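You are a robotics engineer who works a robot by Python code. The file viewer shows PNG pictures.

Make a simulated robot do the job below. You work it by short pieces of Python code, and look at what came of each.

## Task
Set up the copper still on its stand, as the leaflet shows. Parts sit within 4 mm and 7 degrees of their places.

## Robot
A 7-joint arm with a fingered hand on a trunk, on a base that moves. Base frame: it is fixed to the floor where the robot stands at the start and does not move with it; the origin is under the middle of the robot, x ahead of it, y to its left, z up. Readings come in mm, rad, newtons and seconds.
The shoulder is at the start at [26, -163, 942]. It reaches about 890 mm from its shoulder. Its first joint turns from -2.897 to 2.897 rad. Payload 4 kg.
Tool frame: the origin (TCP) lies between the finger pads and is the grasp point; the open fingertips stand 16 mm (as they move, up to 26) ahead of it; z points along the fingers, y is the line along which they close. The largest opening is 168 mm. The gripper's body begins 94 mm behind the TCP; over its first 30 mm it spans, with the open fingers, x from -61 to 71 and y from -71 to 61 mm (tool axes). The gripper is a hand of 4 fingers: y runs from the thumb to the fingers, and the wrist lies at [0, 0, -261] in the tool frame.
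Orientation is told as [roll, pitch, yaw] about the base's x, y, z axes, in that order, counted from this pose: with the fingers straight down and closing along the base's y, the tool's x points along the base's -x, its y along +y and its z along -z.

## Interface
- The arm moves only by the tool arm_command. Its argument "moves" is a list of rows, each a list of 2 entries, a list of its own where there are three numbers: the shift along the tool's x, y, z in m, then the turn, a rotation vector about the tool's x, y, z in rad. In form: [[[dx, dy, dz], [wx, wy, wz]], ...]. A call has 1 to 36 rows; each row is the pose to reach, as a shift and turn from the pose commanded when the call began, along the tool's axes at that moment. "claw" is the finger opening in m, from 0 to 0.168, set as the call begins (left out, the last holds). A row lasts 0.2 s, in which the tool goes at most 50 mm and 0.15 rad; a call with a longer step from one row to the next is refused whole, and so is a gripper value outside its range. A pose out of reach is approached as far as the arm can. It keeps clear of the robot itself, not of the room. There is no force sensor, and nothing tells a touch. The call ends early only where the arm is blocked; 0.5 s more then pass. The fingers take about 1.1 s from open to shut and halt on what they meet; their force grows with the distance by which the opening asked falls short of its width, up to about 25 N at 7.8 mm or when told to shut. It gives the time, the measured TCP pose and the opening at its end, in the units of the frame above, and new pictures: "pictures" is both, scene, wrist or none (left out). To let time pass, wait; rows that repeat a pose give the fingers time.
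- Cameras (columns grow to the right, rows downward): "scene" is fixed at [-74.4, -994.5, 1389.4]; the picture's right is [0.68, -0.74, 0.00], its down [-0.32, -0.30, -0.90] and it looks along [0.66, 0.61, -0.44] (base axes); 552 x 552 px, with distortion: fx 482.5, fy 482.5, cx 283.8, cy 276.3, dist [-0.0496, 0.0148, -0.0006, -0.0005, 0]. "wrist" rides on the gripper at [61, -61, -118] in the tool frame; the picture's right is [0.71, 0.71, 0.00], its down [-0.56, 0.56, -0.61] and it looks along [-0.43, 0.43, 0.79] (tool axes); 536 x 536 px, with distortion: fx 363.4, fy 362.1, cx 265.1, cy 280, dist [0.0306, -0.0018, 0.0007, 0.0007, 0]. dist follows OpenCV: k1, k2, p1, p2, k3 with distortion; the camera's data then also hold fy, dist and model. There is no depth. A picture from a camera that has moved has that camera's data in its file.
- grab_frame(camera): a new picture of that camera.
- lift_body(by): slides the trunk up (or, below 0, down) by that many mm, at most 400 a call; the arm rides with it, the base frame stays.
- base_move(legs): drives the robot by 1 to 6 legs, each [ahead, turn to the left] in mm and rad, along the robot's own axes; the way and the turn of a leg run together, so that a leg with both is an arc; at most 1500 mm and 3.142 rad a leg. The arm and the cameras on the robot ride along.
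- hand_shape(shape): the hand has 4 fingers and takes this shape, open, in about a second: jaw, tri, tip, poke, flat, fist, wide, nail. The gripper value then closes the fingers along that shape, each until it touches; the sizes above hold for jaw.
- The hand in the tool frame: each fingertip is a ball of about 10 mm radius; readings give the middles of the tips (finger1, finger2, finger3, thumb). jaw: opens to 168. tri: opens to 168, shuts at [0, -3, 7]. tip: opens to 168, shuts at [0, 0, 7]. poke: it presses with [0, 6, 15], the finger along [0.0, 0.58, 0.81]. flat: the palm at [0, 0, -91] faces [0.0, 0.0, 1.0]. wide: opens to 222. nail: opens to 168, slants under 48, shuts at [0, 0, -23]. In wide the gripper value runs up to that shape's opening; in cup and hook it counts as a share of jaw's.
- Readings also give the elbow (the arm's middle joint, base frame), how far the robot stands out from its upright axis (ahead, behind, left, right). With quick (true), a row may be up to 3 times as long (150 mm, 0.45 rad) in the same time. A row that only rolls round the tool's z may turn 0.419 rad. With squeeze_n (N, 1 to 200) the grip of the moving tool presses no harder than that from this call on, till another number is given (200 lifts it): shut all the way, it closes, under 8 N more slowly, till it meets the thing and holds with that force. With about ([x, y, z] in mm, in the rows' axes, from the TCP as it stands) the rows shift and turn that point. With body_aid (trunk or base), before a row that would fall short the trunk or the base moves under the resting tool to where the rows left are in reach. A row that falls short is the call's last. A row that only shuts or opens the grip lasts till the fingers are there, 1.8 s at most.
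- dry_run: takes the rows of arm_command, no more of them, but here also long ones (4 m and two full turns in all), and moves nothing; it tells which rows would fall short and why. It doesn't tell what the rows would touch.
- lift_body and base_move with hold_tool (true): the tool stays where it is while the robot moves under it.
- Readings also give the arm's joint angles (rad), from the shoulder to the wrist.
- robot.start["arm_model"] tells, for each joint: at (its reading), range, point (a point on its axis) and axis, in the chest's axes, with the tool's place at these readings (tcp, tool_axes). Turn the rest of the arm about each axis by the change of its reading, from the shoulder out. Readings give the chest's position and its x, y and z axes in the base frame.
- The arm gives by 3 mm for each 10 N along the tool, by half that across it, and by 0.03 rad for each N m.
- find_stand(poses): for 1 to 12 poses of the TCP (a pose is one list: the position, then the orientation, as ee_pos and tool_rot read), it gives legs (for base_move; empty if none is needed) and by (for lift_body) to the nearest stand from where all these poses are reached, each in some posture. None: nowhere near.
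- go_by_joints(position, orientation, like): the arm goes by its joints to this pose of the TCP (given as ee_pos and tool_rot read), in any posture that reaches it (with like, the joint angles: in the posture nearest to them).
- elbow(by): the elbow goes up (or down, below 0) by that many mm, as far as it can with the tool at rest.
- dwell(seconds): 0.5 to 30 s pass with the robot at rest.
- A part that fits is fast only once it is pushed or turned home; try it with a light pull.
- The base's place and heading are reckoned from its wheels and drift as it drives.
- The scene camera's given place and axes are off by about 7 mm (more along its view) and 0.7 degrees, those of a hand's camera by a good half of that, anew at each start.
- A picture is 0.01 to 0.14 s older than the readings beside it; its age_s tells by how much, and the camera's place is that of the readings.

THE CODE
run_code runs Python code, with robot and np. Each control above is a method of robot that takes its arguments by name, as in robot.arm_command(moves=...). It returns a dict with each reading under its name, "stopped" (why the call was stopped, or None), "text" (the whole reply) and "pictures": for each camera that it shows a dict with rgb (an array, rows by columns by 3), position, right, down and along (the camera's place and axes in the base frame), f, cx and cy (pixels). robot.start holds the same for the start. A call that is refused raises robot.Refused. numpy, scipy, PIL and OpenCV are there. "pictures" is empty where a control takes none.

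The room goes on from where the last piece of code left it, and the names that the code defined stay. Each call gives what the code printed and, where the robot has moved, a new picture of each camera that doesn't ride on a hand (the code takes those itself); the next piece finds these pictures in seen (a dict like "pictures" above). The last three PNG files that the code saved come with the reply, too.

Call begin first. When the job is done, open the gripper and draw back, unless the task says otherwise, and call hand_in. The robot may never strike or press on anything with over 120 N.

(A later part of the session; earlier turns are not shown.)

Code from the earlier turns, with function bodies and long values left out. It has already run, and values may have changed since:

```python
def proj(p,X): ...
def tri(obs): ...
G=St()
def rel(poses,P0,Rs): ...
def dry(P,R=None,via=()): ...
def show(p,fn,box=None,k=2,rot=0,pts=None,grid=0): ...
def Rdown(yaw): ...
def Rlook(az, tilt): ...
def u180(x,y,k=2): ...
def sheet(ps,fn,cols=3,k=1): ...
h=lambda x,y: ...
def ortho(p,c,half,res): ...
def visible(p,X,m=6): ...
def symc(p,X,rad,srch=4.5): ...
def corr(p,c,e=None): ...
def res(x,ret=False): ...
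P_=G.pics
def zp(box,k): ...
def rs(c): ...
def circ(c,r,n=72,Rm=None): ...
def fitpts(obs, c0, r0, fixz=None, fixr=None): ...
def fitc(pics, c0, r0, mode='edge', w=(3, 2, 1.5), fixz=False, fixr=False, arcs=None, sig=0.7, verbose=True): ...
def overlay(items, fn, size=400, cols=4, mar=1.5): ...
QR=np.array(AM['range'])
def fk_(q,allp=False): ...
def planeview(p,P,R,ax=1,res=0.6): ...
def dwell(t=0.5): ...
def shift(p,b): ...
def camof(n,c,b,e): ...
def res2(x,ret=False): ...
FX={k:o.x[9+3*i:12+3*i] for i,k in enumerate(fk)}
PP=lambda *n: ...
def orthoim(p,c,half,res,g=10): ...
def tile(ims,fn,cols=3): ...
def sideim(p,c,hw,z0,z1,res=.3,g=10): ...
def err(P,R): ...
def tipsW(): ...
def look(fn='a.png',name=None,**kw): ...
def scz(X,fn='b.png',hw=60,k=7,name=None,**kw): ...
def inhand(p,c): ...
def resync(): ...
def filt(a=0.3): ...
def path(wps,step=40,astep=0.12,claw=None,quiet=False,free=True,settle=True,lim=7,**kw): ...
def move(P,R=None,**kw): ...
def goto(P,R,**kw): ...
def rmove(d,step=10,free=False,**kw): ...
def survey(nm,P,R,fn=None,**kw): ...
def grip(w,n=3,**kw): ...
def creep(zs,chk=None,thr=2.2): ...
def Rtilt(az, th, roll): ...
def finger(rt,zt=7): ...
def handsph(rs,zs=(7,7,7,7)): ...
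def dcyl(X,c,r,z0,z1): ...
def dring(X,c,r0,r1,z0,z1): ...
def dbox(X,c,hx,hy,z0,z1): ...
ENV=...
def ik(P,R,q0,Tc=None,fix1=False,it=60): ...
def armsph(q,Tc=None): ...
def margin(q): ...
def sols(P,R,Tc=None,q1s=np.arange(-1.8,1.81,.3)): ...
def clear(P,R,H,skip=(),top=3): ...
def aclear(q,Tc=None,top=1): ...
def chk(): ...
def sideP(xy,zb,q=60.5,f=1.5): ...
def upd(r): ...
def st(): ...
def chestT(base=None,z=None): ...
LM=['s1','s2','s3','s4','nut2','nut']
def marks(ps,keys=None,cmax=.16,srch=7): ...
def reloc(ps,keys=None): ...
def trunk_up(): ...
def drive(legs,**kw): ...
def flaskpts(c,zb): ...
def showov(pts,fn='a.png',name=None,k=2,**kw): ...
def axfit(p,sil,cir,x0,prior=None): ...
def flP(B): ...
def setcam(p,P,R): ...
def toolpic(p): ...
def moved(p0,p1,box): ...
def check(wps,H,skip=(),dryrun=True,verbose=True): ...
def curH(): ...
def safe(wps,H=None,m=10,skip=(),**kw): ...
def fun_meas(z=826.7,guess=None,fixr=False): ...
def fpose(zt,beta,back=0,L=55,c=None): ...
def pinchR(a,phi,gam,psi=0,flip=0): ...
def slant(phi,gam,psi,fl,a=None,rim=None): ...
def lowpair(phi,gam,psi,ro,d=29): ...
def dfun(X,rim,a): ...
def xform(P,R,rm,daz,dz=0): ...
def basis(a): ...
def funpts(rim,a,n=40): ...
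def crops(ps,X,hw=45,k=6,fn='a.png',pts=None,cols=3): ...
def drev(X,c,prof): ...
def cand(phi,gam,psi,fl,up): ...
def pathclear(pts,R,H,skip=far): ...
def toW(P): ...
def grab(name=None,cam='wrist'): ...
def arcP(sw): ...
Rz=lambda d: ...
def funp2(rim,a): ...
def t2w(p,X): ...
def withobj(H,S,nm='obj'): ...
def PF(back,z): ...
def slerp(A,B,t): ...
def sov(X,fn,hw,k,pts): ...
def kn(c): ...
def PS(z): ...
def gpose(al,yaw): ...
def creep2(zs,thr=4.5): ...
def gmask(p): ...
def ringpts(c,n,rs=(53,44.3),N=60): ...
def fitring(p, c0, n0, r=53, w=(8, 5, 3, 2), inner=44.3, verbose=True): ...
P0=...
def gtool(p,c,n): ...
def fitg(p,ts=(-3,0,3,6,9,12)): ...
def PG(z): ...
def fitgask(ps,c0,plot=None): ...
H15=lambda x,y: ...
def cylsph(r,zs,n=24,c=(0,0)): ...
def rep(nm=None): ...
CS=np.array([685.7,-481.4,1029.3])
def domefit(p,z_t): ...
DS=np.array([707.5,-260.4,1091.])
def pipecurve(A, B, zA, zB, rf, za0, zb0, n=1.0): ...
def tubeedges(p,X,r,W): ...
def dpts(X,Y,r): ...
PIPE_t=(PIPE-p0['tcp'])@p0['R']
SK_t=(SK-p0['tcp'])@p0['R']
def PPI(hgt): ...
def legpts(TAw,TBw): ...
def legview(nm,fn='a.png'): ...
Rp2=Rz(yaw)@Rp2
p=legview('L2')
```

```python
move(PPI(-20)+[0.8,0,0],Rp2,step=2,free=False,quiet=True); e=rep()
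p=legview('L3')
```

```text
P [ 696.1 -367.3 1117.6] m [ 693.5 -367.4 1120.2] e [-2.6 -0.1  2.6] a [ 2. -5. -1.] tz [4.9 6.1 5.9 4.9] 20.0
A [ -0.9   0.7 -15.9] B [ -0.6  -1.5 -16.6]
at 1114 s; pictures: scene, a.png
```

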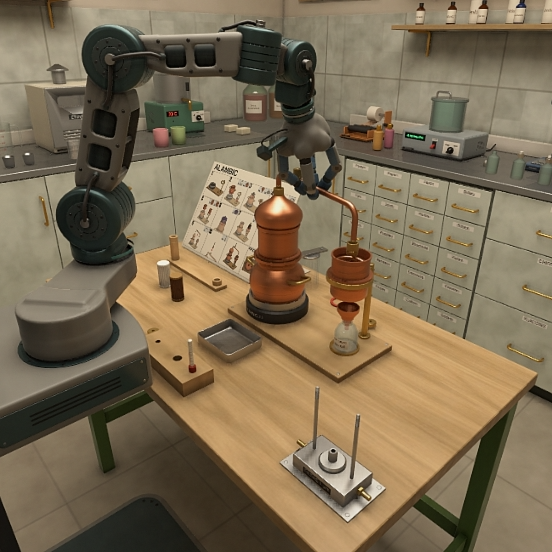

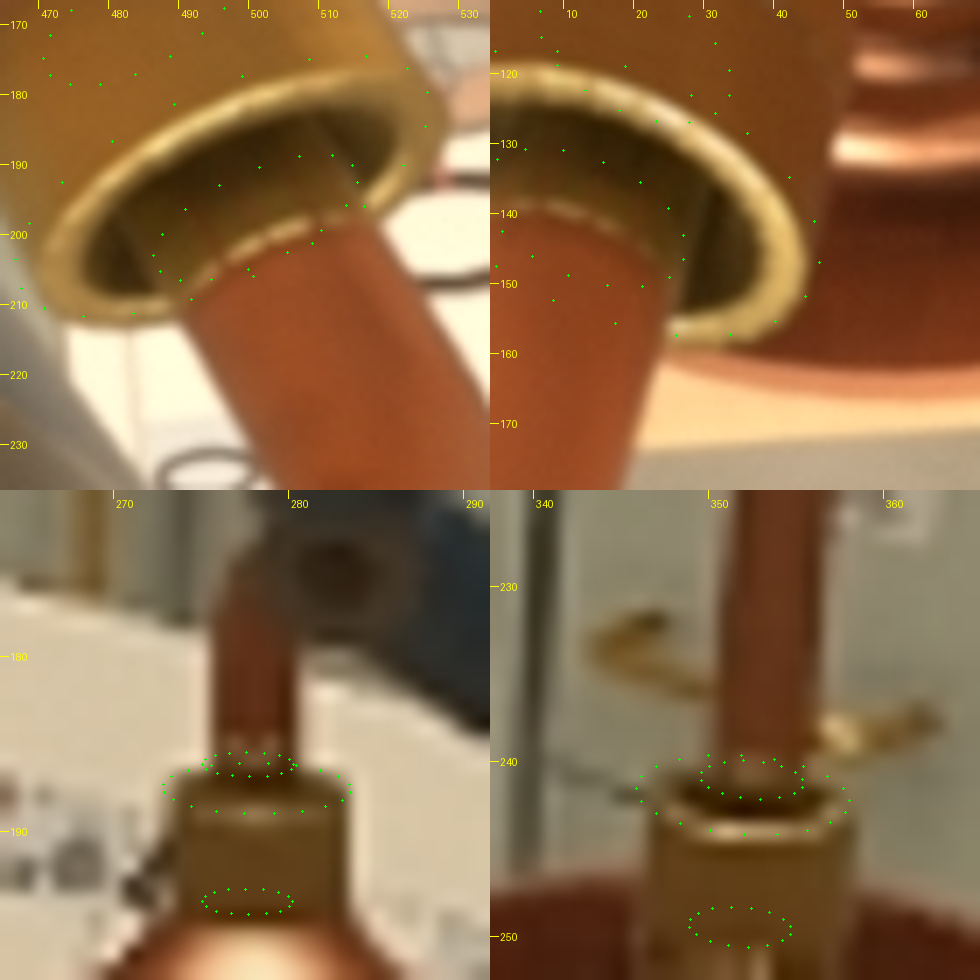

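```python
move(PPI(-18)+[-0.6,0,0],Rp2,step=2,free=False,quiet=True); e=rep()
grip(28,n=4); dwell(); rep()
p=legview('L4'); show(p,'b.png',k=2)
```

```text
P [ 694.7 -367.3 1119.6] m [ 692.6 -368.2 1122.2] e [-2.1 -0.9  2.6] a [ 2. -5. -1.] tz [5.2 6.1 5.9 4.9] 20.1
gap 27.0 [[20.9, -0.3, 6.4], [0.3, 22.1, 6.1], [-21.6, 0.0, 5.7], [-0.1, -20.6, 5.9]] tcp [694.6, -366.7, 1113.6]
P [ 694.7 -367.3 1119.6] m [ 693.1 -367.9 1118.3] e [-1.6 -0.6 -1.3] a [ 0. -0.  2.] tz [6.4 6.1 5.7 5.9] 27.0
A [ -2.3   0.3 -19.2] B [ -2.3  -2.  -19.6]
at 1117 s; pictures: scene, a.png, b.png
```

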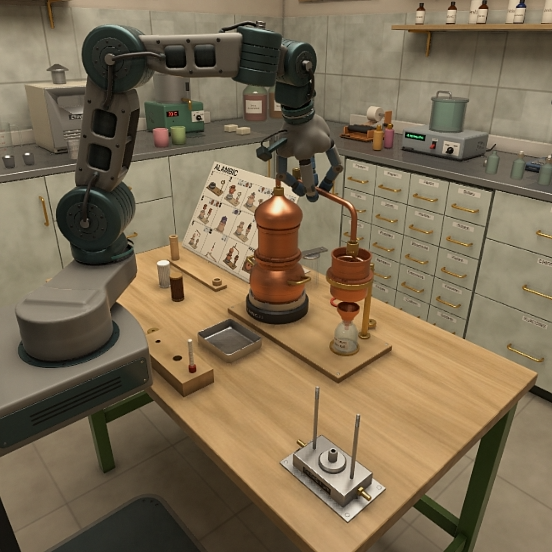

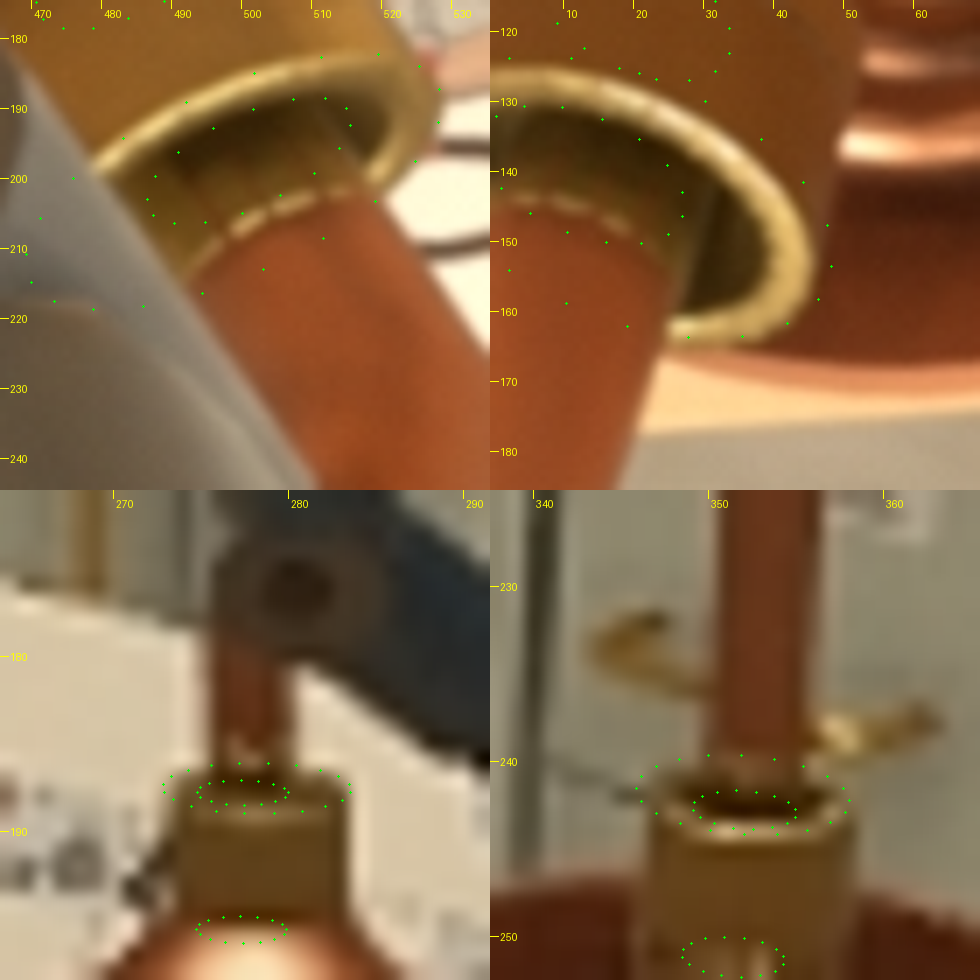

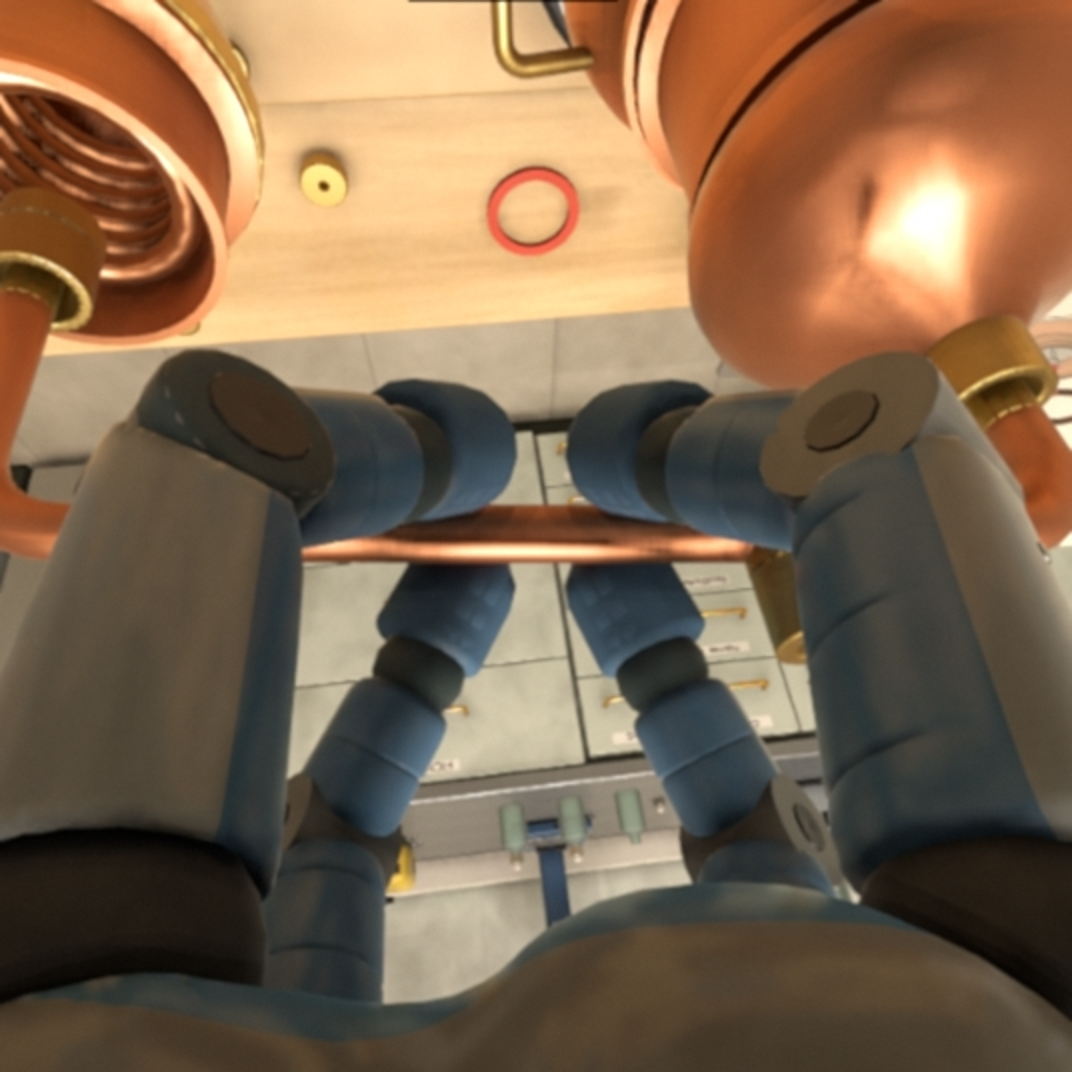

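```python
ims=[]
for w in (36,44,54):
    grip(w,n=3); dwell(); p=grab('R%d'%w); s=grab('S%d'%w,'scene')
    ims.append(show(p,'/tmp/t.jpg',k=1)); ims.append(show(s,'/tmp/t.jpg',box=(255,140,389,274),k=4))
tile(ims,'a.png',2)
```

```text
gap 36.3 [[27.9, 0.1, 6.8], [0.1, 26.7, 5.6], [-26.7, -0.2, 7.2], [0.5, -26.7, 6.2]] tcp [694.6, -366.6, 1113.5]
gap 44.5 [[30.9, -0.2, 7.4], [-0.2, 31.9, 5.9], [-30.4, 0.6, 6.5], [-0.2, -30.8, 5.9]] tcp [694.6, -366.6, 1113.5]
gap 53.9 [[35.8, -0.8, 6.6], [-0.9, 37.5, 6.0], [-35.9, 0.0, 7.4], [0.0, -35.7, 6.3]] tcp [694.6, -366.6, 1113.5]
at 1121 s; pictures: scene, a.png
```

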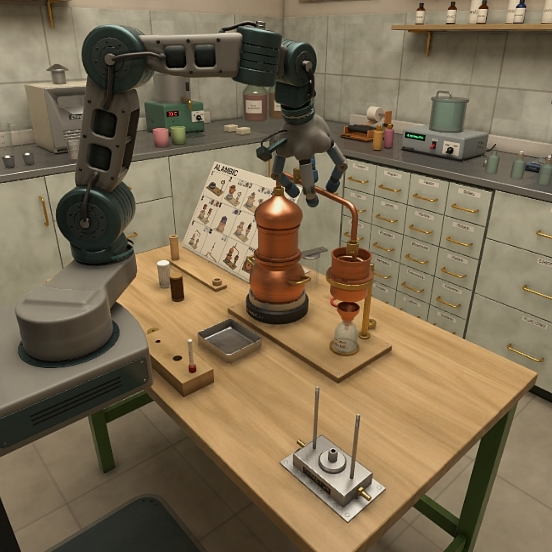

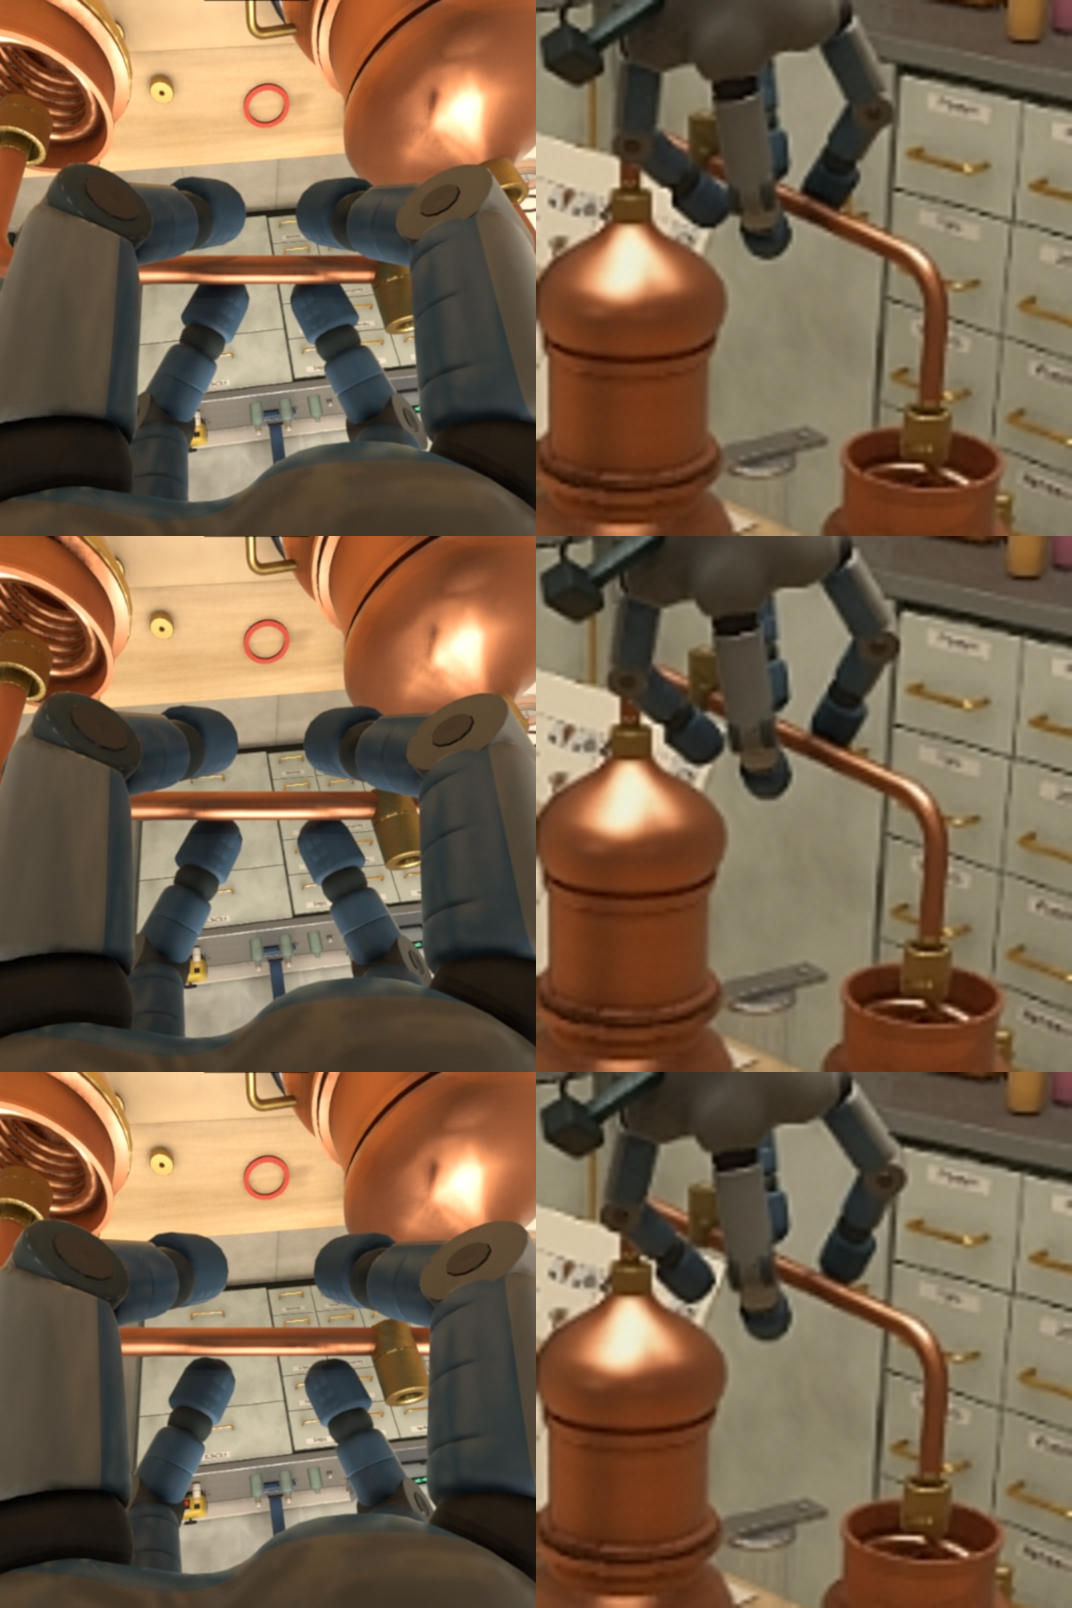

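```python
p=PP['R54']
print(SK_t, t2w(p,SK_t).round(1))
SKW=t2w(PP['L3'],SK_t)[0]; PIPEW=t2w(PP['L3'],PIPE_t); print(SKW, PIPEW.round(0))
P0=G.P.copy()
print(dry([(P0-Rp2[:,2]*80,Rp2)]))
move(P0-Rp2[:,2]*40,Rp2,step=10); grab('Q1')
move(P0-Rp2[:,2]*80,Rp2,step=15); grab('Q2')
tile([show(PP['Q1'],'/tmp/t.jpg',k=1.5),show(PP['Q2'],'/tmp/t.jpg',k=1.5)],'a.png',2)
```

```text
Traceback (most recent call last):
  File "code220", line 1, in <module>
    p=PP['R54']
      ~~^^^^^^^
TypeError: 'function' object is not subscriptable
at 1121 s; pictures: none, as the robot has not moved
```

```python
p=P_['R54']
SKW=t2w(P_['L3'],SK_t)[0]; PIPEW=t2w(P_['L3'],PIPE_t); print(SKW, PIPEW[::4].round(0))
P0=G.P.copy()
print(dry(P0-Rp2[:,2]*80,Rp2)['text'].split('fingertips')[0])
move(P0-Rp2[:,2]*40,Rp2,step=10); grab('Q1')
move(P0-Rp2[:,2]*80,Rp2,step=15); grab('Q2')
tile([show(P_['Q1'],'/tmp/t.jpg',k=1.5),show(P_['Q2'],'/tmp/t.jpg',k=1.5)],'a.png',2)
```

```text
[ 700.676 -318.573 1144.712] [[ 706. -259. 1074.]
 [ 706. -259. 1102.]
 [ 705. -264. 1122.]
 [ 704. -281. 1129.]
 [ 702. -298. 1126.]
 [ 701. -316. 1124.]
 [ 699. -333. 1122.]
 [ 698. -351. 1120.]
 [ 696. -369. 1117.]
 [ 694. -386. 1115.]
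 [ 693. -404. 1113.]
 [ 691. -421. 1111.]
 [ 690. -439. 1108.]
 [ 688. -456. 1106.]
 [ 687. -474. 1099.]
 [ 686. -483. 1080.]
 [ 686. -483. 1059.]
 [ 686. -483. 1037.]
 [ 686. -483. 1015.]]
every row is in reach

t 1123.1 pos [ 678.2 -372.1 1156. ] rot [ 0.364 -0.176 -0.931] gap 53.9 q [-0.61  1.42  0.09  1.52 -1.03  1.15 -0.54] base [129.7, -268.8, -0.081] up -1.0
t 1124.6 pos [ 661.4 -373.1 1192.3] rot [ 0.364 -0.178 -0.929] gap 53.9 q [-0.38  1.24  0.03  1.43 -1.42  1.2  -0.18] base [129.7, -268.8, -0.081] up -1.0
at 1125 s; pictures: scene, a.png
```

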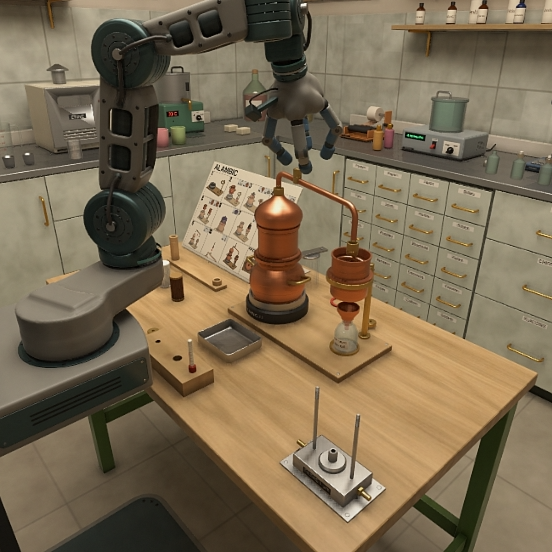

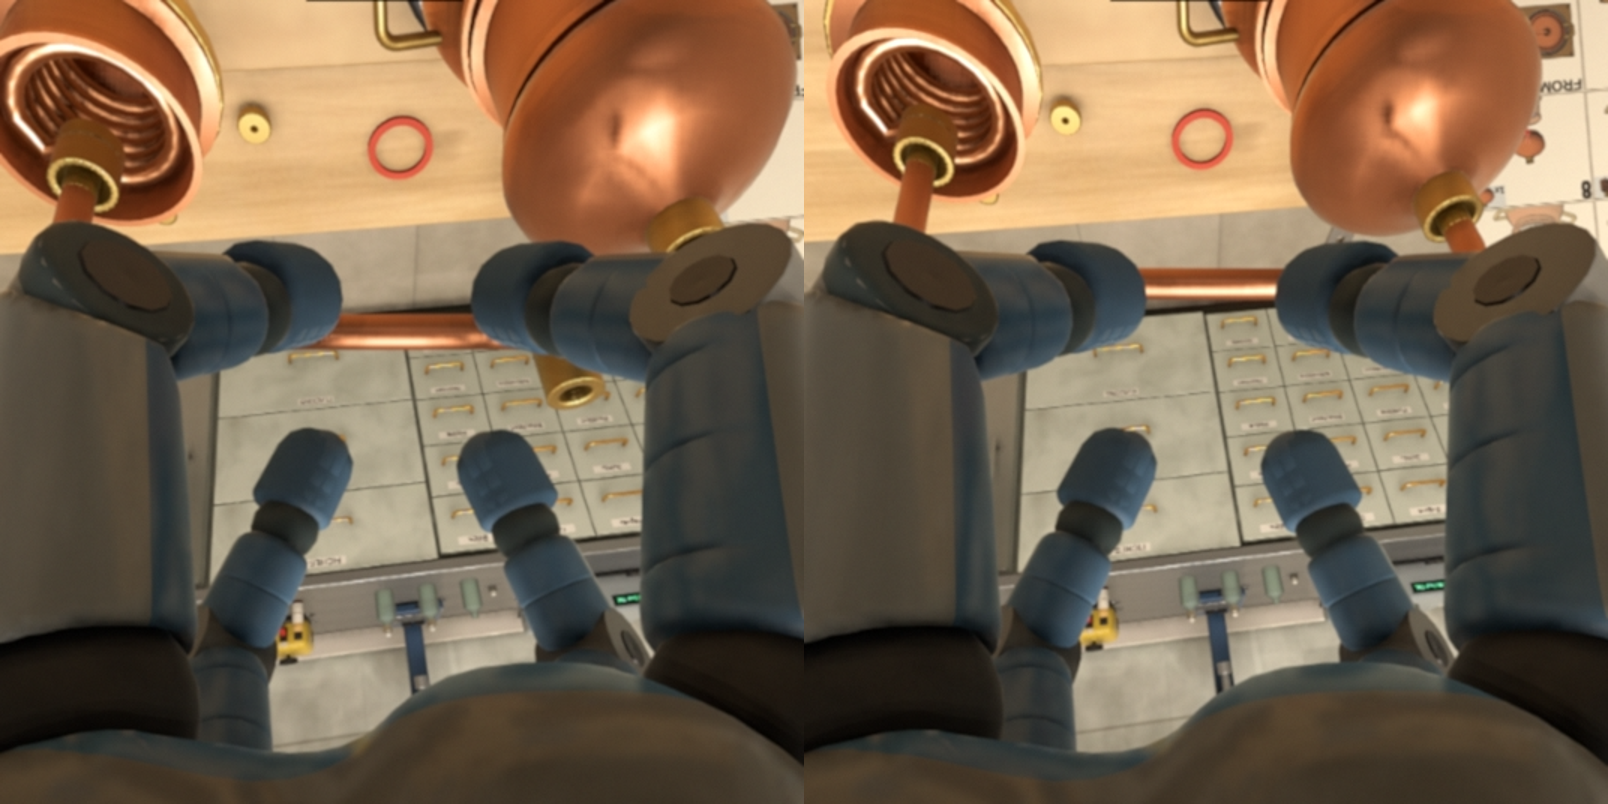

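```python
def dpipe(X,Pw=PIPEW.copy(),S=SKW.copy()):
    d=np.linalg.norm(X[:,None]-Pw[None],axis=2).min(1)-7.5
    return np.minimum(d,dcyl(X,S[:2],10,S[2]-28,S[2]))
ENV['pipe2']=dpipe
grip(130)
H=curH()
views=[((660,-330,1225),Rdown(-45)),((700.7,-318.6,1205),Rdown(-45)),((700.7,-318.6,1205),Rdown(0)),((690,-318.6,1235),Rdown(40)),((700.7,-318.6,1205),Rdown(-45)),((700.7,-318.6,1205),Rdown(-100))]
print(check(views,H))
```

```text
gap 130.6 [[73.7, -0.1, 7.0], [-0.1, 74.3, 7.4], [-74.3, -0.4, 6.9], [-0.3, -74.7, 6.6]] tcp [662.9, -371.8, 1187.5]
[ 660 -330 1225] [(57.8, 'pipe2', 'f1'), (115.1, 'dome', 'f0')]
[ 701. -319. 1205.] [(65.4, 'pipe2', 'f1'), (105.2, 'dome', 'f1')]
[ 701. -319. 1205.] [(56.7, 'pipe2', 'f1'), (95.6, 'dome', 'f1')]
[ 690. -319. 1235.] [(61.7, 'pipe2', 'f1'), (100.3, 'dome', 'f1')]
[ 701. -319. 1205.] [(65.0, 'pipe2', 'f1'), (102.5, 'dome', 'f1')]
[ 701. -319. 1205.] [(56.9, 'pipe2', 'f0'), (96.0, 'dome', 'f0')]
would fall short: row 1, 2, 3, 4, 5, 6 (row 1: joint 5 at its end (1 is at the shoulder); short by 42.0 mm and 0.332 rad; another posture of the arm reaches the last pose; with body_aid the robot looks for a place from which the rows are in reach)
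-999
at 1126 s; pictures: scene
```

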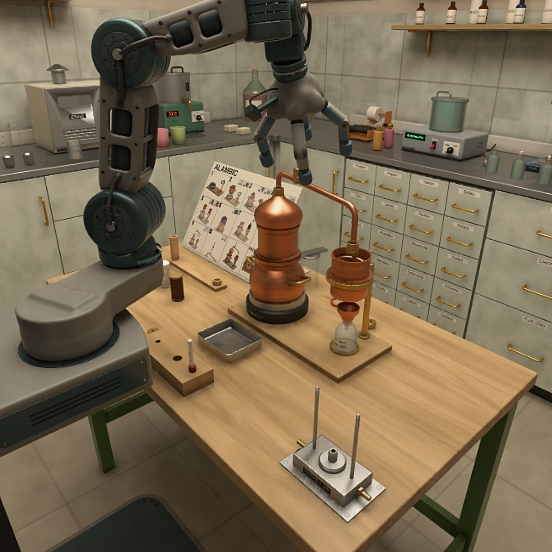

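```python
print(QR); print(G.r['text'])
np.set_printoptions(precision=2,suppress=True,linewidth=150)
for th in (0,10,20,30):
    for z in (1200,1240):
        R=Rtilt(-5,th,45); S=sols(np.array([700.7,-318.6,z]),R)
        print(th,z,[q.round(2).tolist() for q in S])
```

```text
[[-2.862  2.862]
 [-2.356  2.356]
 [-1.466  2.059]
 [ 0.035  2.566]
 [-1.466  1.466]
 [-2.007  2.007]
 [-3.002  3.002]]
time: 1125.9
ee_pos: [662.9, -371.8, 1187.5]
tool_rot: [0.364, -0.178, -0.931]
finger_gap: 130.6
shape: jaw
fingertips: [[73.7, -0.1, 7.0], [-0.1, 74.3, 7.4], [-74.3, -0.4, 6.9], [-0.3, -74.7, 6.6]]
joint angles: [-0.382, 1.237, 0.03, 1.428, -1.415, 1.199, -0.175]
elbow: [373.4, -259.8, 1366.8]
joints allow a turn about the tool's z of: [3.142, -2.793]
trunk travel left (down, up): [-591.0, -1.0]
robot x, y, heading: [129.7, -268.8, -0.081]
stands out: [606.0, 255.0, 267.0, 267.0]
chest position: [130.7, -269.7, 1105.3]
chest axes: [[0.9964, -0.0845, 0.0], [0.0845, 0.9964, -0.0001], [0.0, 0.0001, 1.0]]
0 1200 [[-0.6, 0.85, 0.36, 0.91, 0.0, 1.87, -1.03], [-0.3, 0.44, 0.21, 1.13, 0.0, 1.81, -0.92], [0.0, 0.01, 0.16, 1.19, 0.0, 1.79, -0.78], [0.3, -0.43, 0.21, 1.13, 0.0, 1.8, -0.65], [0.6, -0.84, 0.35, 0.92, 0.0, 1.86, -0.54]]
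0 1240 [[-0.3, 0.44, 0.31, 0.83, 0.0, 2.0, -0.92], [0.0, 0.01, 0.25, 0.92, 0.0, 1.97, -0.78], [0.3, -0.43, 0.31, 0.84, 0.0, 2.0, -0.65]]
10 1200 [[-0.9, 1.18, 0.37, 0.91, 0.36, 1.7, -1.41], [-0.6, 0.77, 0.18, 1.17, 0.53, 1.63, -1.48], [-0.3, 0.35, 0.04, 1.34, 0.5, 1.58, -1.32], [0.0, 0.0, -0.03, 1.44, 0.02, 1.56, -0.8], [0.3, -0.33, 0.04, 1.34, -0.52, 1.58, -0.23], [0.6, -0.76, 0.18, 1.18, -0.55, 1.63, -0.08], [0.9, -1.17, 0.37, 0.92, -0.37, 1.7, -0.14]]
10 1240 [[-0.9, 1.22, 0.53, 0.51, 0.14, 1.95, -1.22], [-0.6, 0.84, 0.23, 0.96, 0.19, 1.79, -1.2], [-0.3, 0.43, 0.08, 1.15, 0.13, 1.74, -1.03], [0.0, 0.01, 0.03, 1.22, -0.0, 1.72, -0.78], [0.3, -0.42, 0.08, 1.16, -0.14, 1.73, -0.53], [0.6, -0.83, 0.22, 0.97, -0.19, 1.78, -0.36], [0.9, -1.21, 0.51, 0.54, -0.15, 1.94, -0.33]]
20 1200 [[-0.6, 1.09, 0.02, 1.41, -0.76, 1.34, -0.5], [-0.3, 0.61, -0.15, 1.59, -0.45, 1.34, -0.63], [0.0, 0.0, -0.21, 1.66, 0.01, 1.35, -0.79], [0.3, -0.6, -0.15, 1.59, 0.47, 1.34, -0.95], [0.6, -1.08, 0.02, 1.41, 0.77, 1.34, -1.08]]
20 1240 [[-1.2, 1.52, 0.61, 0.4, 0.44, 1.82, -1.51], [-0.9, 1.13, 0.32, 0.84, 0.82, 1.67, -1.81], [0.0, 0.0, -0.16, 1.47, 0.01, 1.49, -0.79], [0.3, -0.22, 0.04, 1.2, -1.14, 1.54, 0.29], [0.6, -0.69, 0.16, 1.04, -1.08, 1.61, 0.39], [0.9, -1.12, 0.32, 0.84, -0.84, 1.67, 0.27], [1.2, -1.51, 0.6, 0.42, -0.46, 1.82, -0.04]]
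30 1200 [[-1.2, 1.79, 0.23, 1.22, -0.72, 1.15, -0.62], [-0.9, 1.48, 0.01, 1.49, -0.64, 1.1, -0.71], [-0.6, 1.12, -0.18, 1.69, -0.56, 1.1, -0.73], [-0.3, 0.64, -0.32, 1.82, -0.37, 1.11, -0.73], [0.0, 0.0, -0.38, 1.87, 0.01, 1.13, -0.79], [0.3, -0.63, -0.32, 1.82, 0.39, 1.11, -0.84], [0.6, -1.11, -0.18, 1.69, 0.58, 1.1, -0.85], [0.9, -1.48, 0.01, 1.5, 0.66, 1.1, -0.87], [1.2, -1.78, 0.23, 1.22, 0.74, 1.14, -0.95]]
30 1240 [[-0.9, 1.56, 0.17, 1.11, -1.15, 1.23, -0.24], [-0.6, 1.19, -0.08, 1.43, -0.89, 1.21, -0.44], [-0.3, 0.71, -0.25, 1.61, -0.64, 1.23, -0.53], [0.0, -0.0, -0.34, 1.69, 0.02, 1.26, -0.79], [0.3, -0.71, -0.25, 1.61, 0.66, 1.23, -1.05], [0.6, -1.19, -0.08, 1.43, 0.92, 1.21, -1.14], [0.9, -1.56, 0.18, 1.1, 1.18, 1.23, -1.35]]
at 1126 s; pictures: none, as the robot has not moved
```

```python
safe([((610,-350,1200),G.R)],m=30)
r=upd(robot.elbow(by=40)); print(r['stopped']); dwell(); st(); print(G.r['elbow'])
print(check([((610,-330,1200),Rdown(-45))],curH()))
```

```text
t 1127.4 pos [ 610.  -347.1 1198.1] rot [ 0.36 -0.18 -0.93] gap 130.6 q [ 0.03  0.79 -0.35  1.78 -1.46  1.21 -0.08] base [129.6, -268.8, -0.081] up -1.0
None
t 1131.0 pos [ 610.3 -347.2 1198. ] rot [ 0.36 -0.18 -0.93] gap 130.6 q [ 1.06 -1.38 -0.23  1.7   0.05  1.26 -0.48] base [129.7, -268.8, -0.081] up -1.0
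[237.2, -431.6, 1369.8]
[ 610 -330 1200] [(55.5, 'pipe2', 'f1'), (97.0, 'dome', 'f1')]
every row is in reach
55.5
at 1131 s; pictures: scene
```

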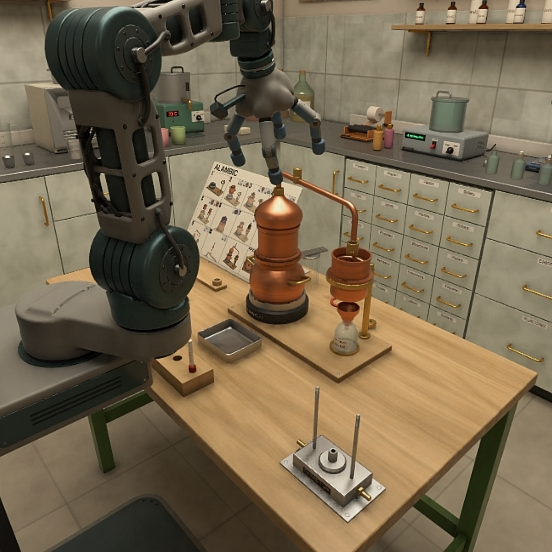

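```python
safe([((610,-330,1200),Rdown(-45))],m=30)
views=[((660,-320,1210),Rdown(-45)),((700.7,-318.6,1200),Rdown(-45)),((700.7,-318.6,1200),Rdown(10)),((700.7,-318.6,1200),Rdown(-100))]
print(check(views,curH()))
```

```text
t 1132.7 pos [ 610.4 -331.4 1198.6] rot [ 0.   -0.   -0.78] gap 130.6 q [ 0.74 -1.03  0.01  1.38 -0.03  1.75 -0.55] base [129.7, -268.8, -0.081] up -1.0
[ 660 -320 1210] [(52.4, 'pipe2', 'f1'), (96.1, 'dome', 'f1')]
[ 701. -319. 1200.] [(56.0, 'pipe2', 'f1'), (98.6, 'dome', 'f1')]
[ 701. -319. 1200.] [(52.1, 'pipe2', 'f1'), (90.6, 'dome', 'f1')]
[ 701. -319. 1200.] [(52.1, 'pipe2', 'f1'), (90.6, 'dome', 'f1')]
every row is in reach
52.1
at 1133 s; pictures: scene
```

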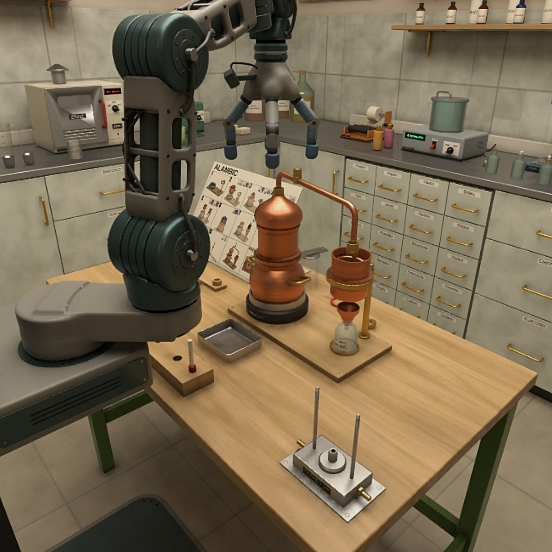

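```python
sk=[]
for i,v in enumerate(views):
    safe([v],m=30); sk.append(grab('sk%d'%i))
pk=crops(sk,SKW,hw=40,k=6,fn='a.png',pts=np.concatenate([circ(SKW,9.3,24),circ(SKW,5,12)]),cols=2)
show(sk[1],'b.png',k=2,pts=proj(sk[1],PIPEW))
```

```text
t 1134.0 pos [ 658.1 -321.4 1210.2] rot [ 0.01  0.   -0.78] gap 130.6 q [ 0.63 -0.89  0.18  1.13  0.01  1.83 -0.62] base [129.7, -268.8, -0.081] up -1.0
t 1135.3 pos [ 700.7 -318.1 1200.8] rot [ 0.01  0.   -0.78] gap 130.6 q [ 0.55 -0.78  0.32  0.98  0.01  1.84 -0.65] base [129.7, -268.8, -0.081] up -1.0
t 1137.7 pos [ 701.8 -318.4 1202.8] rot [-0.    0.    0.17] gap 130.6 q [ 0.6  -0.84  0.35  0.93 -0.01  1.86 -1.58] base [129.7, -268.8, -0.081] up -1.0
t 1141.7 pos [ 699.9 -319.2 1199.1] rot [-0.   -0.   -1.75] gap 130.6 q [ 0.44 -0.63  0.26  1.06 -0.01  1.82  0.29] base [129.7, -268.8, -0.081] up -1.0
at 1142 s; pictures: scene, a.png, b.png
```

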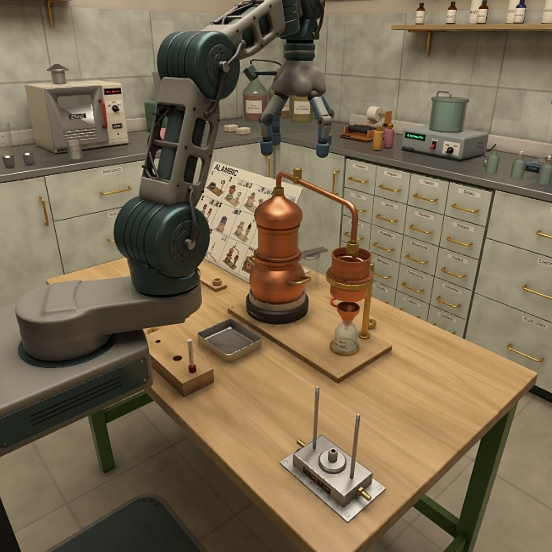

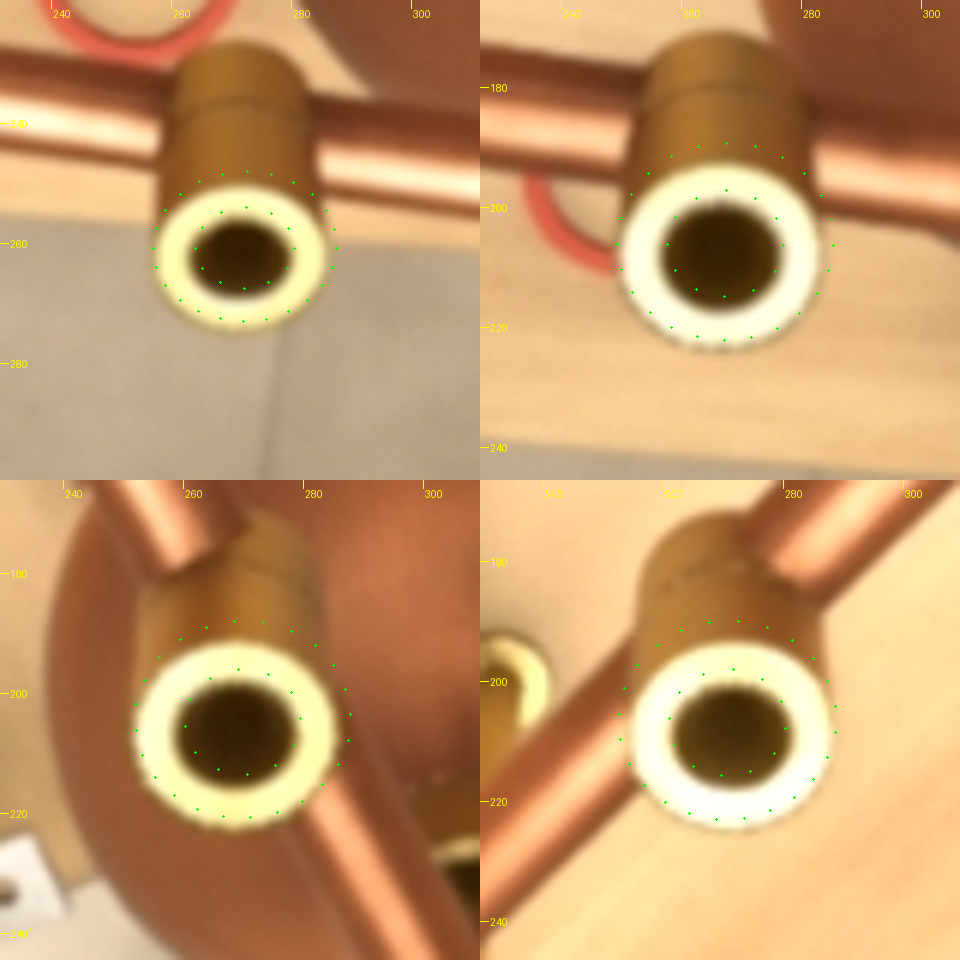

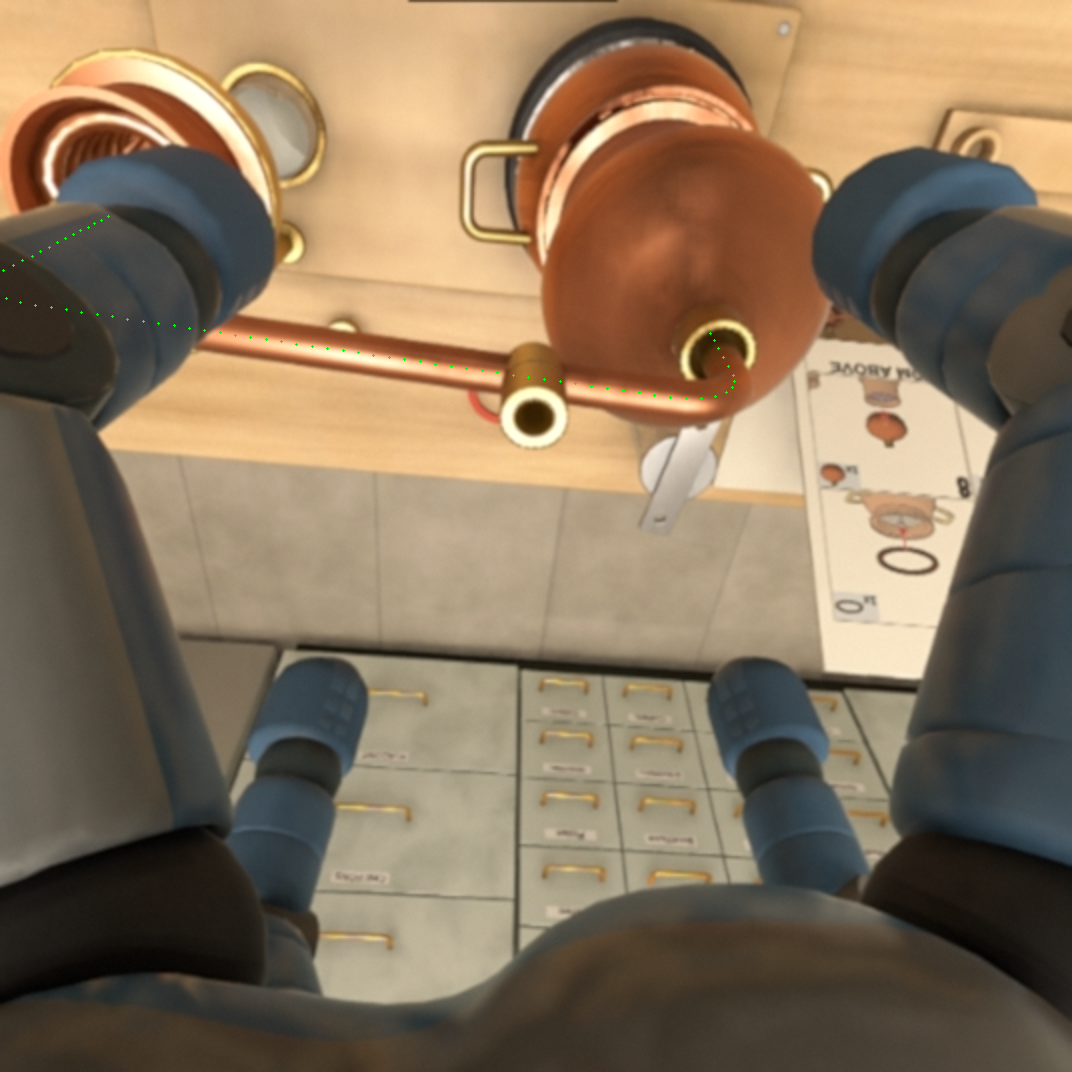

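```python
X,res=tri([pk(0,240,258),pk(1,720,256),pk(2,236,735),pk(3,732,735)]); print(X,res)
c=fitc(sk,X,5.3,mode='out+'); c2=fitc(sk,X,9.2,mode='out-')
TS=c[:3].copy()
print('offset from DS-CS line', np.cross((CS-DS)[:2]/np.linalg.norm((CS-DS)[:2]),(TS-DS)[:2]), 'along',((TS-DS)[:2]@(CS-DS)[:2])/np.linalg.norm((CS-DS)[:2]))
TH=np.array([390.2,-327.3,870.6])
w=[((610,-330,1200),Rdown(-45)),((500,-330,1120),Rdown(-45))]
print(check(w,curH()))
print(FX.keys(), LM)
```

```text
[ 701.25 -318.87 1145.92] [0.31 0.22 0.44 0.12]
circle [ 701.35 -318.97 1145.91    5.05] n [90, 90, 90, 90] mad 0.24
circle [ 701.27 -318.97 1145.78    8.51] n [90, 90, 88, 90] mad 0.25
offset from DS-CS line -0.36580923402922316 along 58.89497540453525
[ 610 -330 1200] [(39.4, 'pipe2', 'f1'), (93.6, 'dome', 'f1')]
[ 500 -330 1120] [(55.7, 'pipe2', 'f1'), (94.6, 'dome', 'f1')]
every row is in reach
39.4
dict_keys(['coil', 'funnel', 'knob', 'lring', 'nut', 'nut2', 'onion', 'psock', 'red', 's1', 's2', 's3', 's4', 'thermo', 'white']) ['s1', 's2', 's3', 's4', 'nut2', 'nut']
at 1142 s; pictures: scene
```

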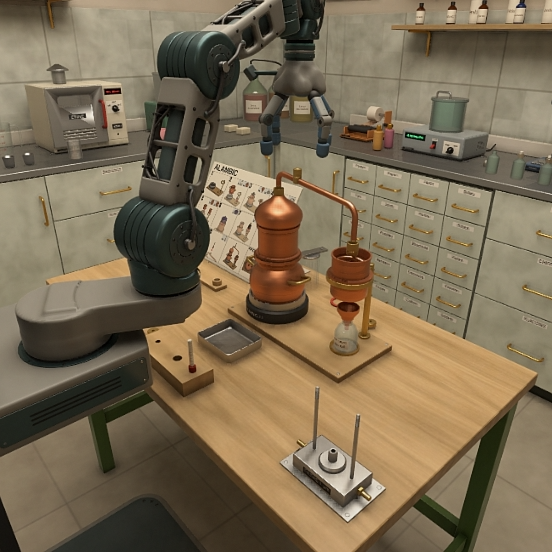

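```python
safe([((640,-330,1210),Rdown(-45)),((580,-330,1150),Rdown(-45))],m=30)
drive([[-130,0]])
print(G.r['robot x, y, heading'], G.r['trunk travel left (down, up)'])
for yaw in (-45,45,-135,0,-90):
    print(yaw, check([((391,-327,950),Rdown(yaw)),((391,-327,850),Rdown(yaw))],curH(),skip=('thermo',)))
```

```text
t 1144.8 pos [ 581.2 -329.8 1149.7] rot [ 0.01  0.   -0.79] gap 130.6 q [ 0.78 -1.11 -0.12  1.69 -0.03  1.56 -0.52] base [129.7, -268.8, -0.081] up -1.0
None
t 1147.0 pos [ 451.4 -318.7 1150.3] rot [ 0.   -0.   -0.79] gap 130.6 q [ 0.78 -1.1  -0.11  1.69 -0.03  1.57 -0.51] base [-0.1, -260.5, -0.082] up -1.0
[-0.1, -260.5, -0.082] [-591.0, -1.0]
[ 391 -327  950] [(136.0, 'block', 'f1'), (143.1, 'tray', 'f1')]
[ 391 -327  850] [(37.0, 'block', 'f1'), (49.3, 'tray', 'f1')]
every row is in reach
-45 37.0
[ 391 -327  950] [(136.5, 'block', 'f2'), (143.6, 'tray', 'f2')]
[ 391 -327  850] [(37.5, 'block', 'f2'), (49.7, 'tray', 'f2')]
every row is in reach
45 37.5
[ 391 -327  950] [(137.3, 'block', 'f0'), (144.2, 'tray', 'f0')]
[ 391 -327  850] [(38.3, 'block', 'f0'), (49.9, 'tray', 'f0')]
every row is in reach
-135 38.3
[ 391 -327  950] [(135.6, 'block', 'f1'), (140.2, 'tray', 'f2')]
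[ 391 -327  850] [(35.6, 'block', 'f1'), (40.5, 'tray', 'f2')]
every row is in reach
0 35.6
[ 391 -327  950] [(136.8, 'block', 'f0'), (139.7, 'tray', 'f1')]
[ 391 -327  850] [(36.8, 'block', 'f0'), (40.0, 'tray', 'f1')]
every row is in reach
-90 36.8
at 1147 s; pictures: scene
```

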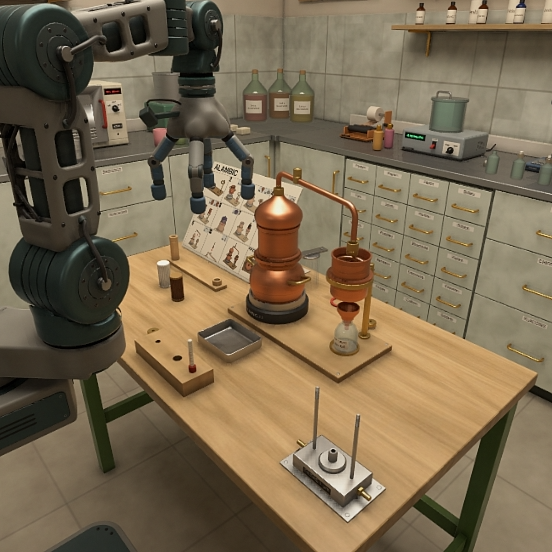

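```python
tv=[]
for i,v in enumerate([((391,-327,915),Rdown(-45)),((391,-327,915),Rdown(25)),((391,-327,915),Rdown(-115))]):
    safe([v],m=25); tv.append(grab('tv%d'%i))
    print(aclear(np.array(G.r['joint angles'])))
ptsT=np.concatenate([circ([390.2,-327.3,870.6],4.3,12),circ([390.2,-327.3,812],7,16),circ([390.2,-327.3,796],7,16)])
pk=crops(tv,np.array([390.2,-327.3,835]),hw=55,k=5,fn='a.png',pts=ptsT,cols=3)
show(tv[0],'b.png',k=2)
```

```text
t 1149.3 pos [ 390.8 -329.1  915.2] rot [ 0.    0.   -0.79] gap 130.6 q [ 0.96 -1.35  0.04  2.4  -0.    0.7  -0.48] base [-0.1, -260.5, -0.082] up -1.0
[(249.8, 'dome', 'fore2')]
t 1152.4 pos [ 390.5 -326.7  915. ] rot [-0.    0.    0.44] gap 130.6 q [ 0.97 -1.38  0.06  2.38  0.    0.7  -1.68] base [-0.1, -260.5, -0.082] up -1.0
[(248.3, 'dome', 'fore2')]
t 1157.5 pos [ 392.3 -326.9  916. ] rot [ 0.    0.   -2.01] gap 130.6 q [ 0.99 -1.4   0.06  2.37  0.    0.7   0.76] base [-0.1, -260.5, -0.082] up -1.0
[(248.9, 'dome', 'fore2')]
at 1157 s; pictures: scene, a.png, b.png
```

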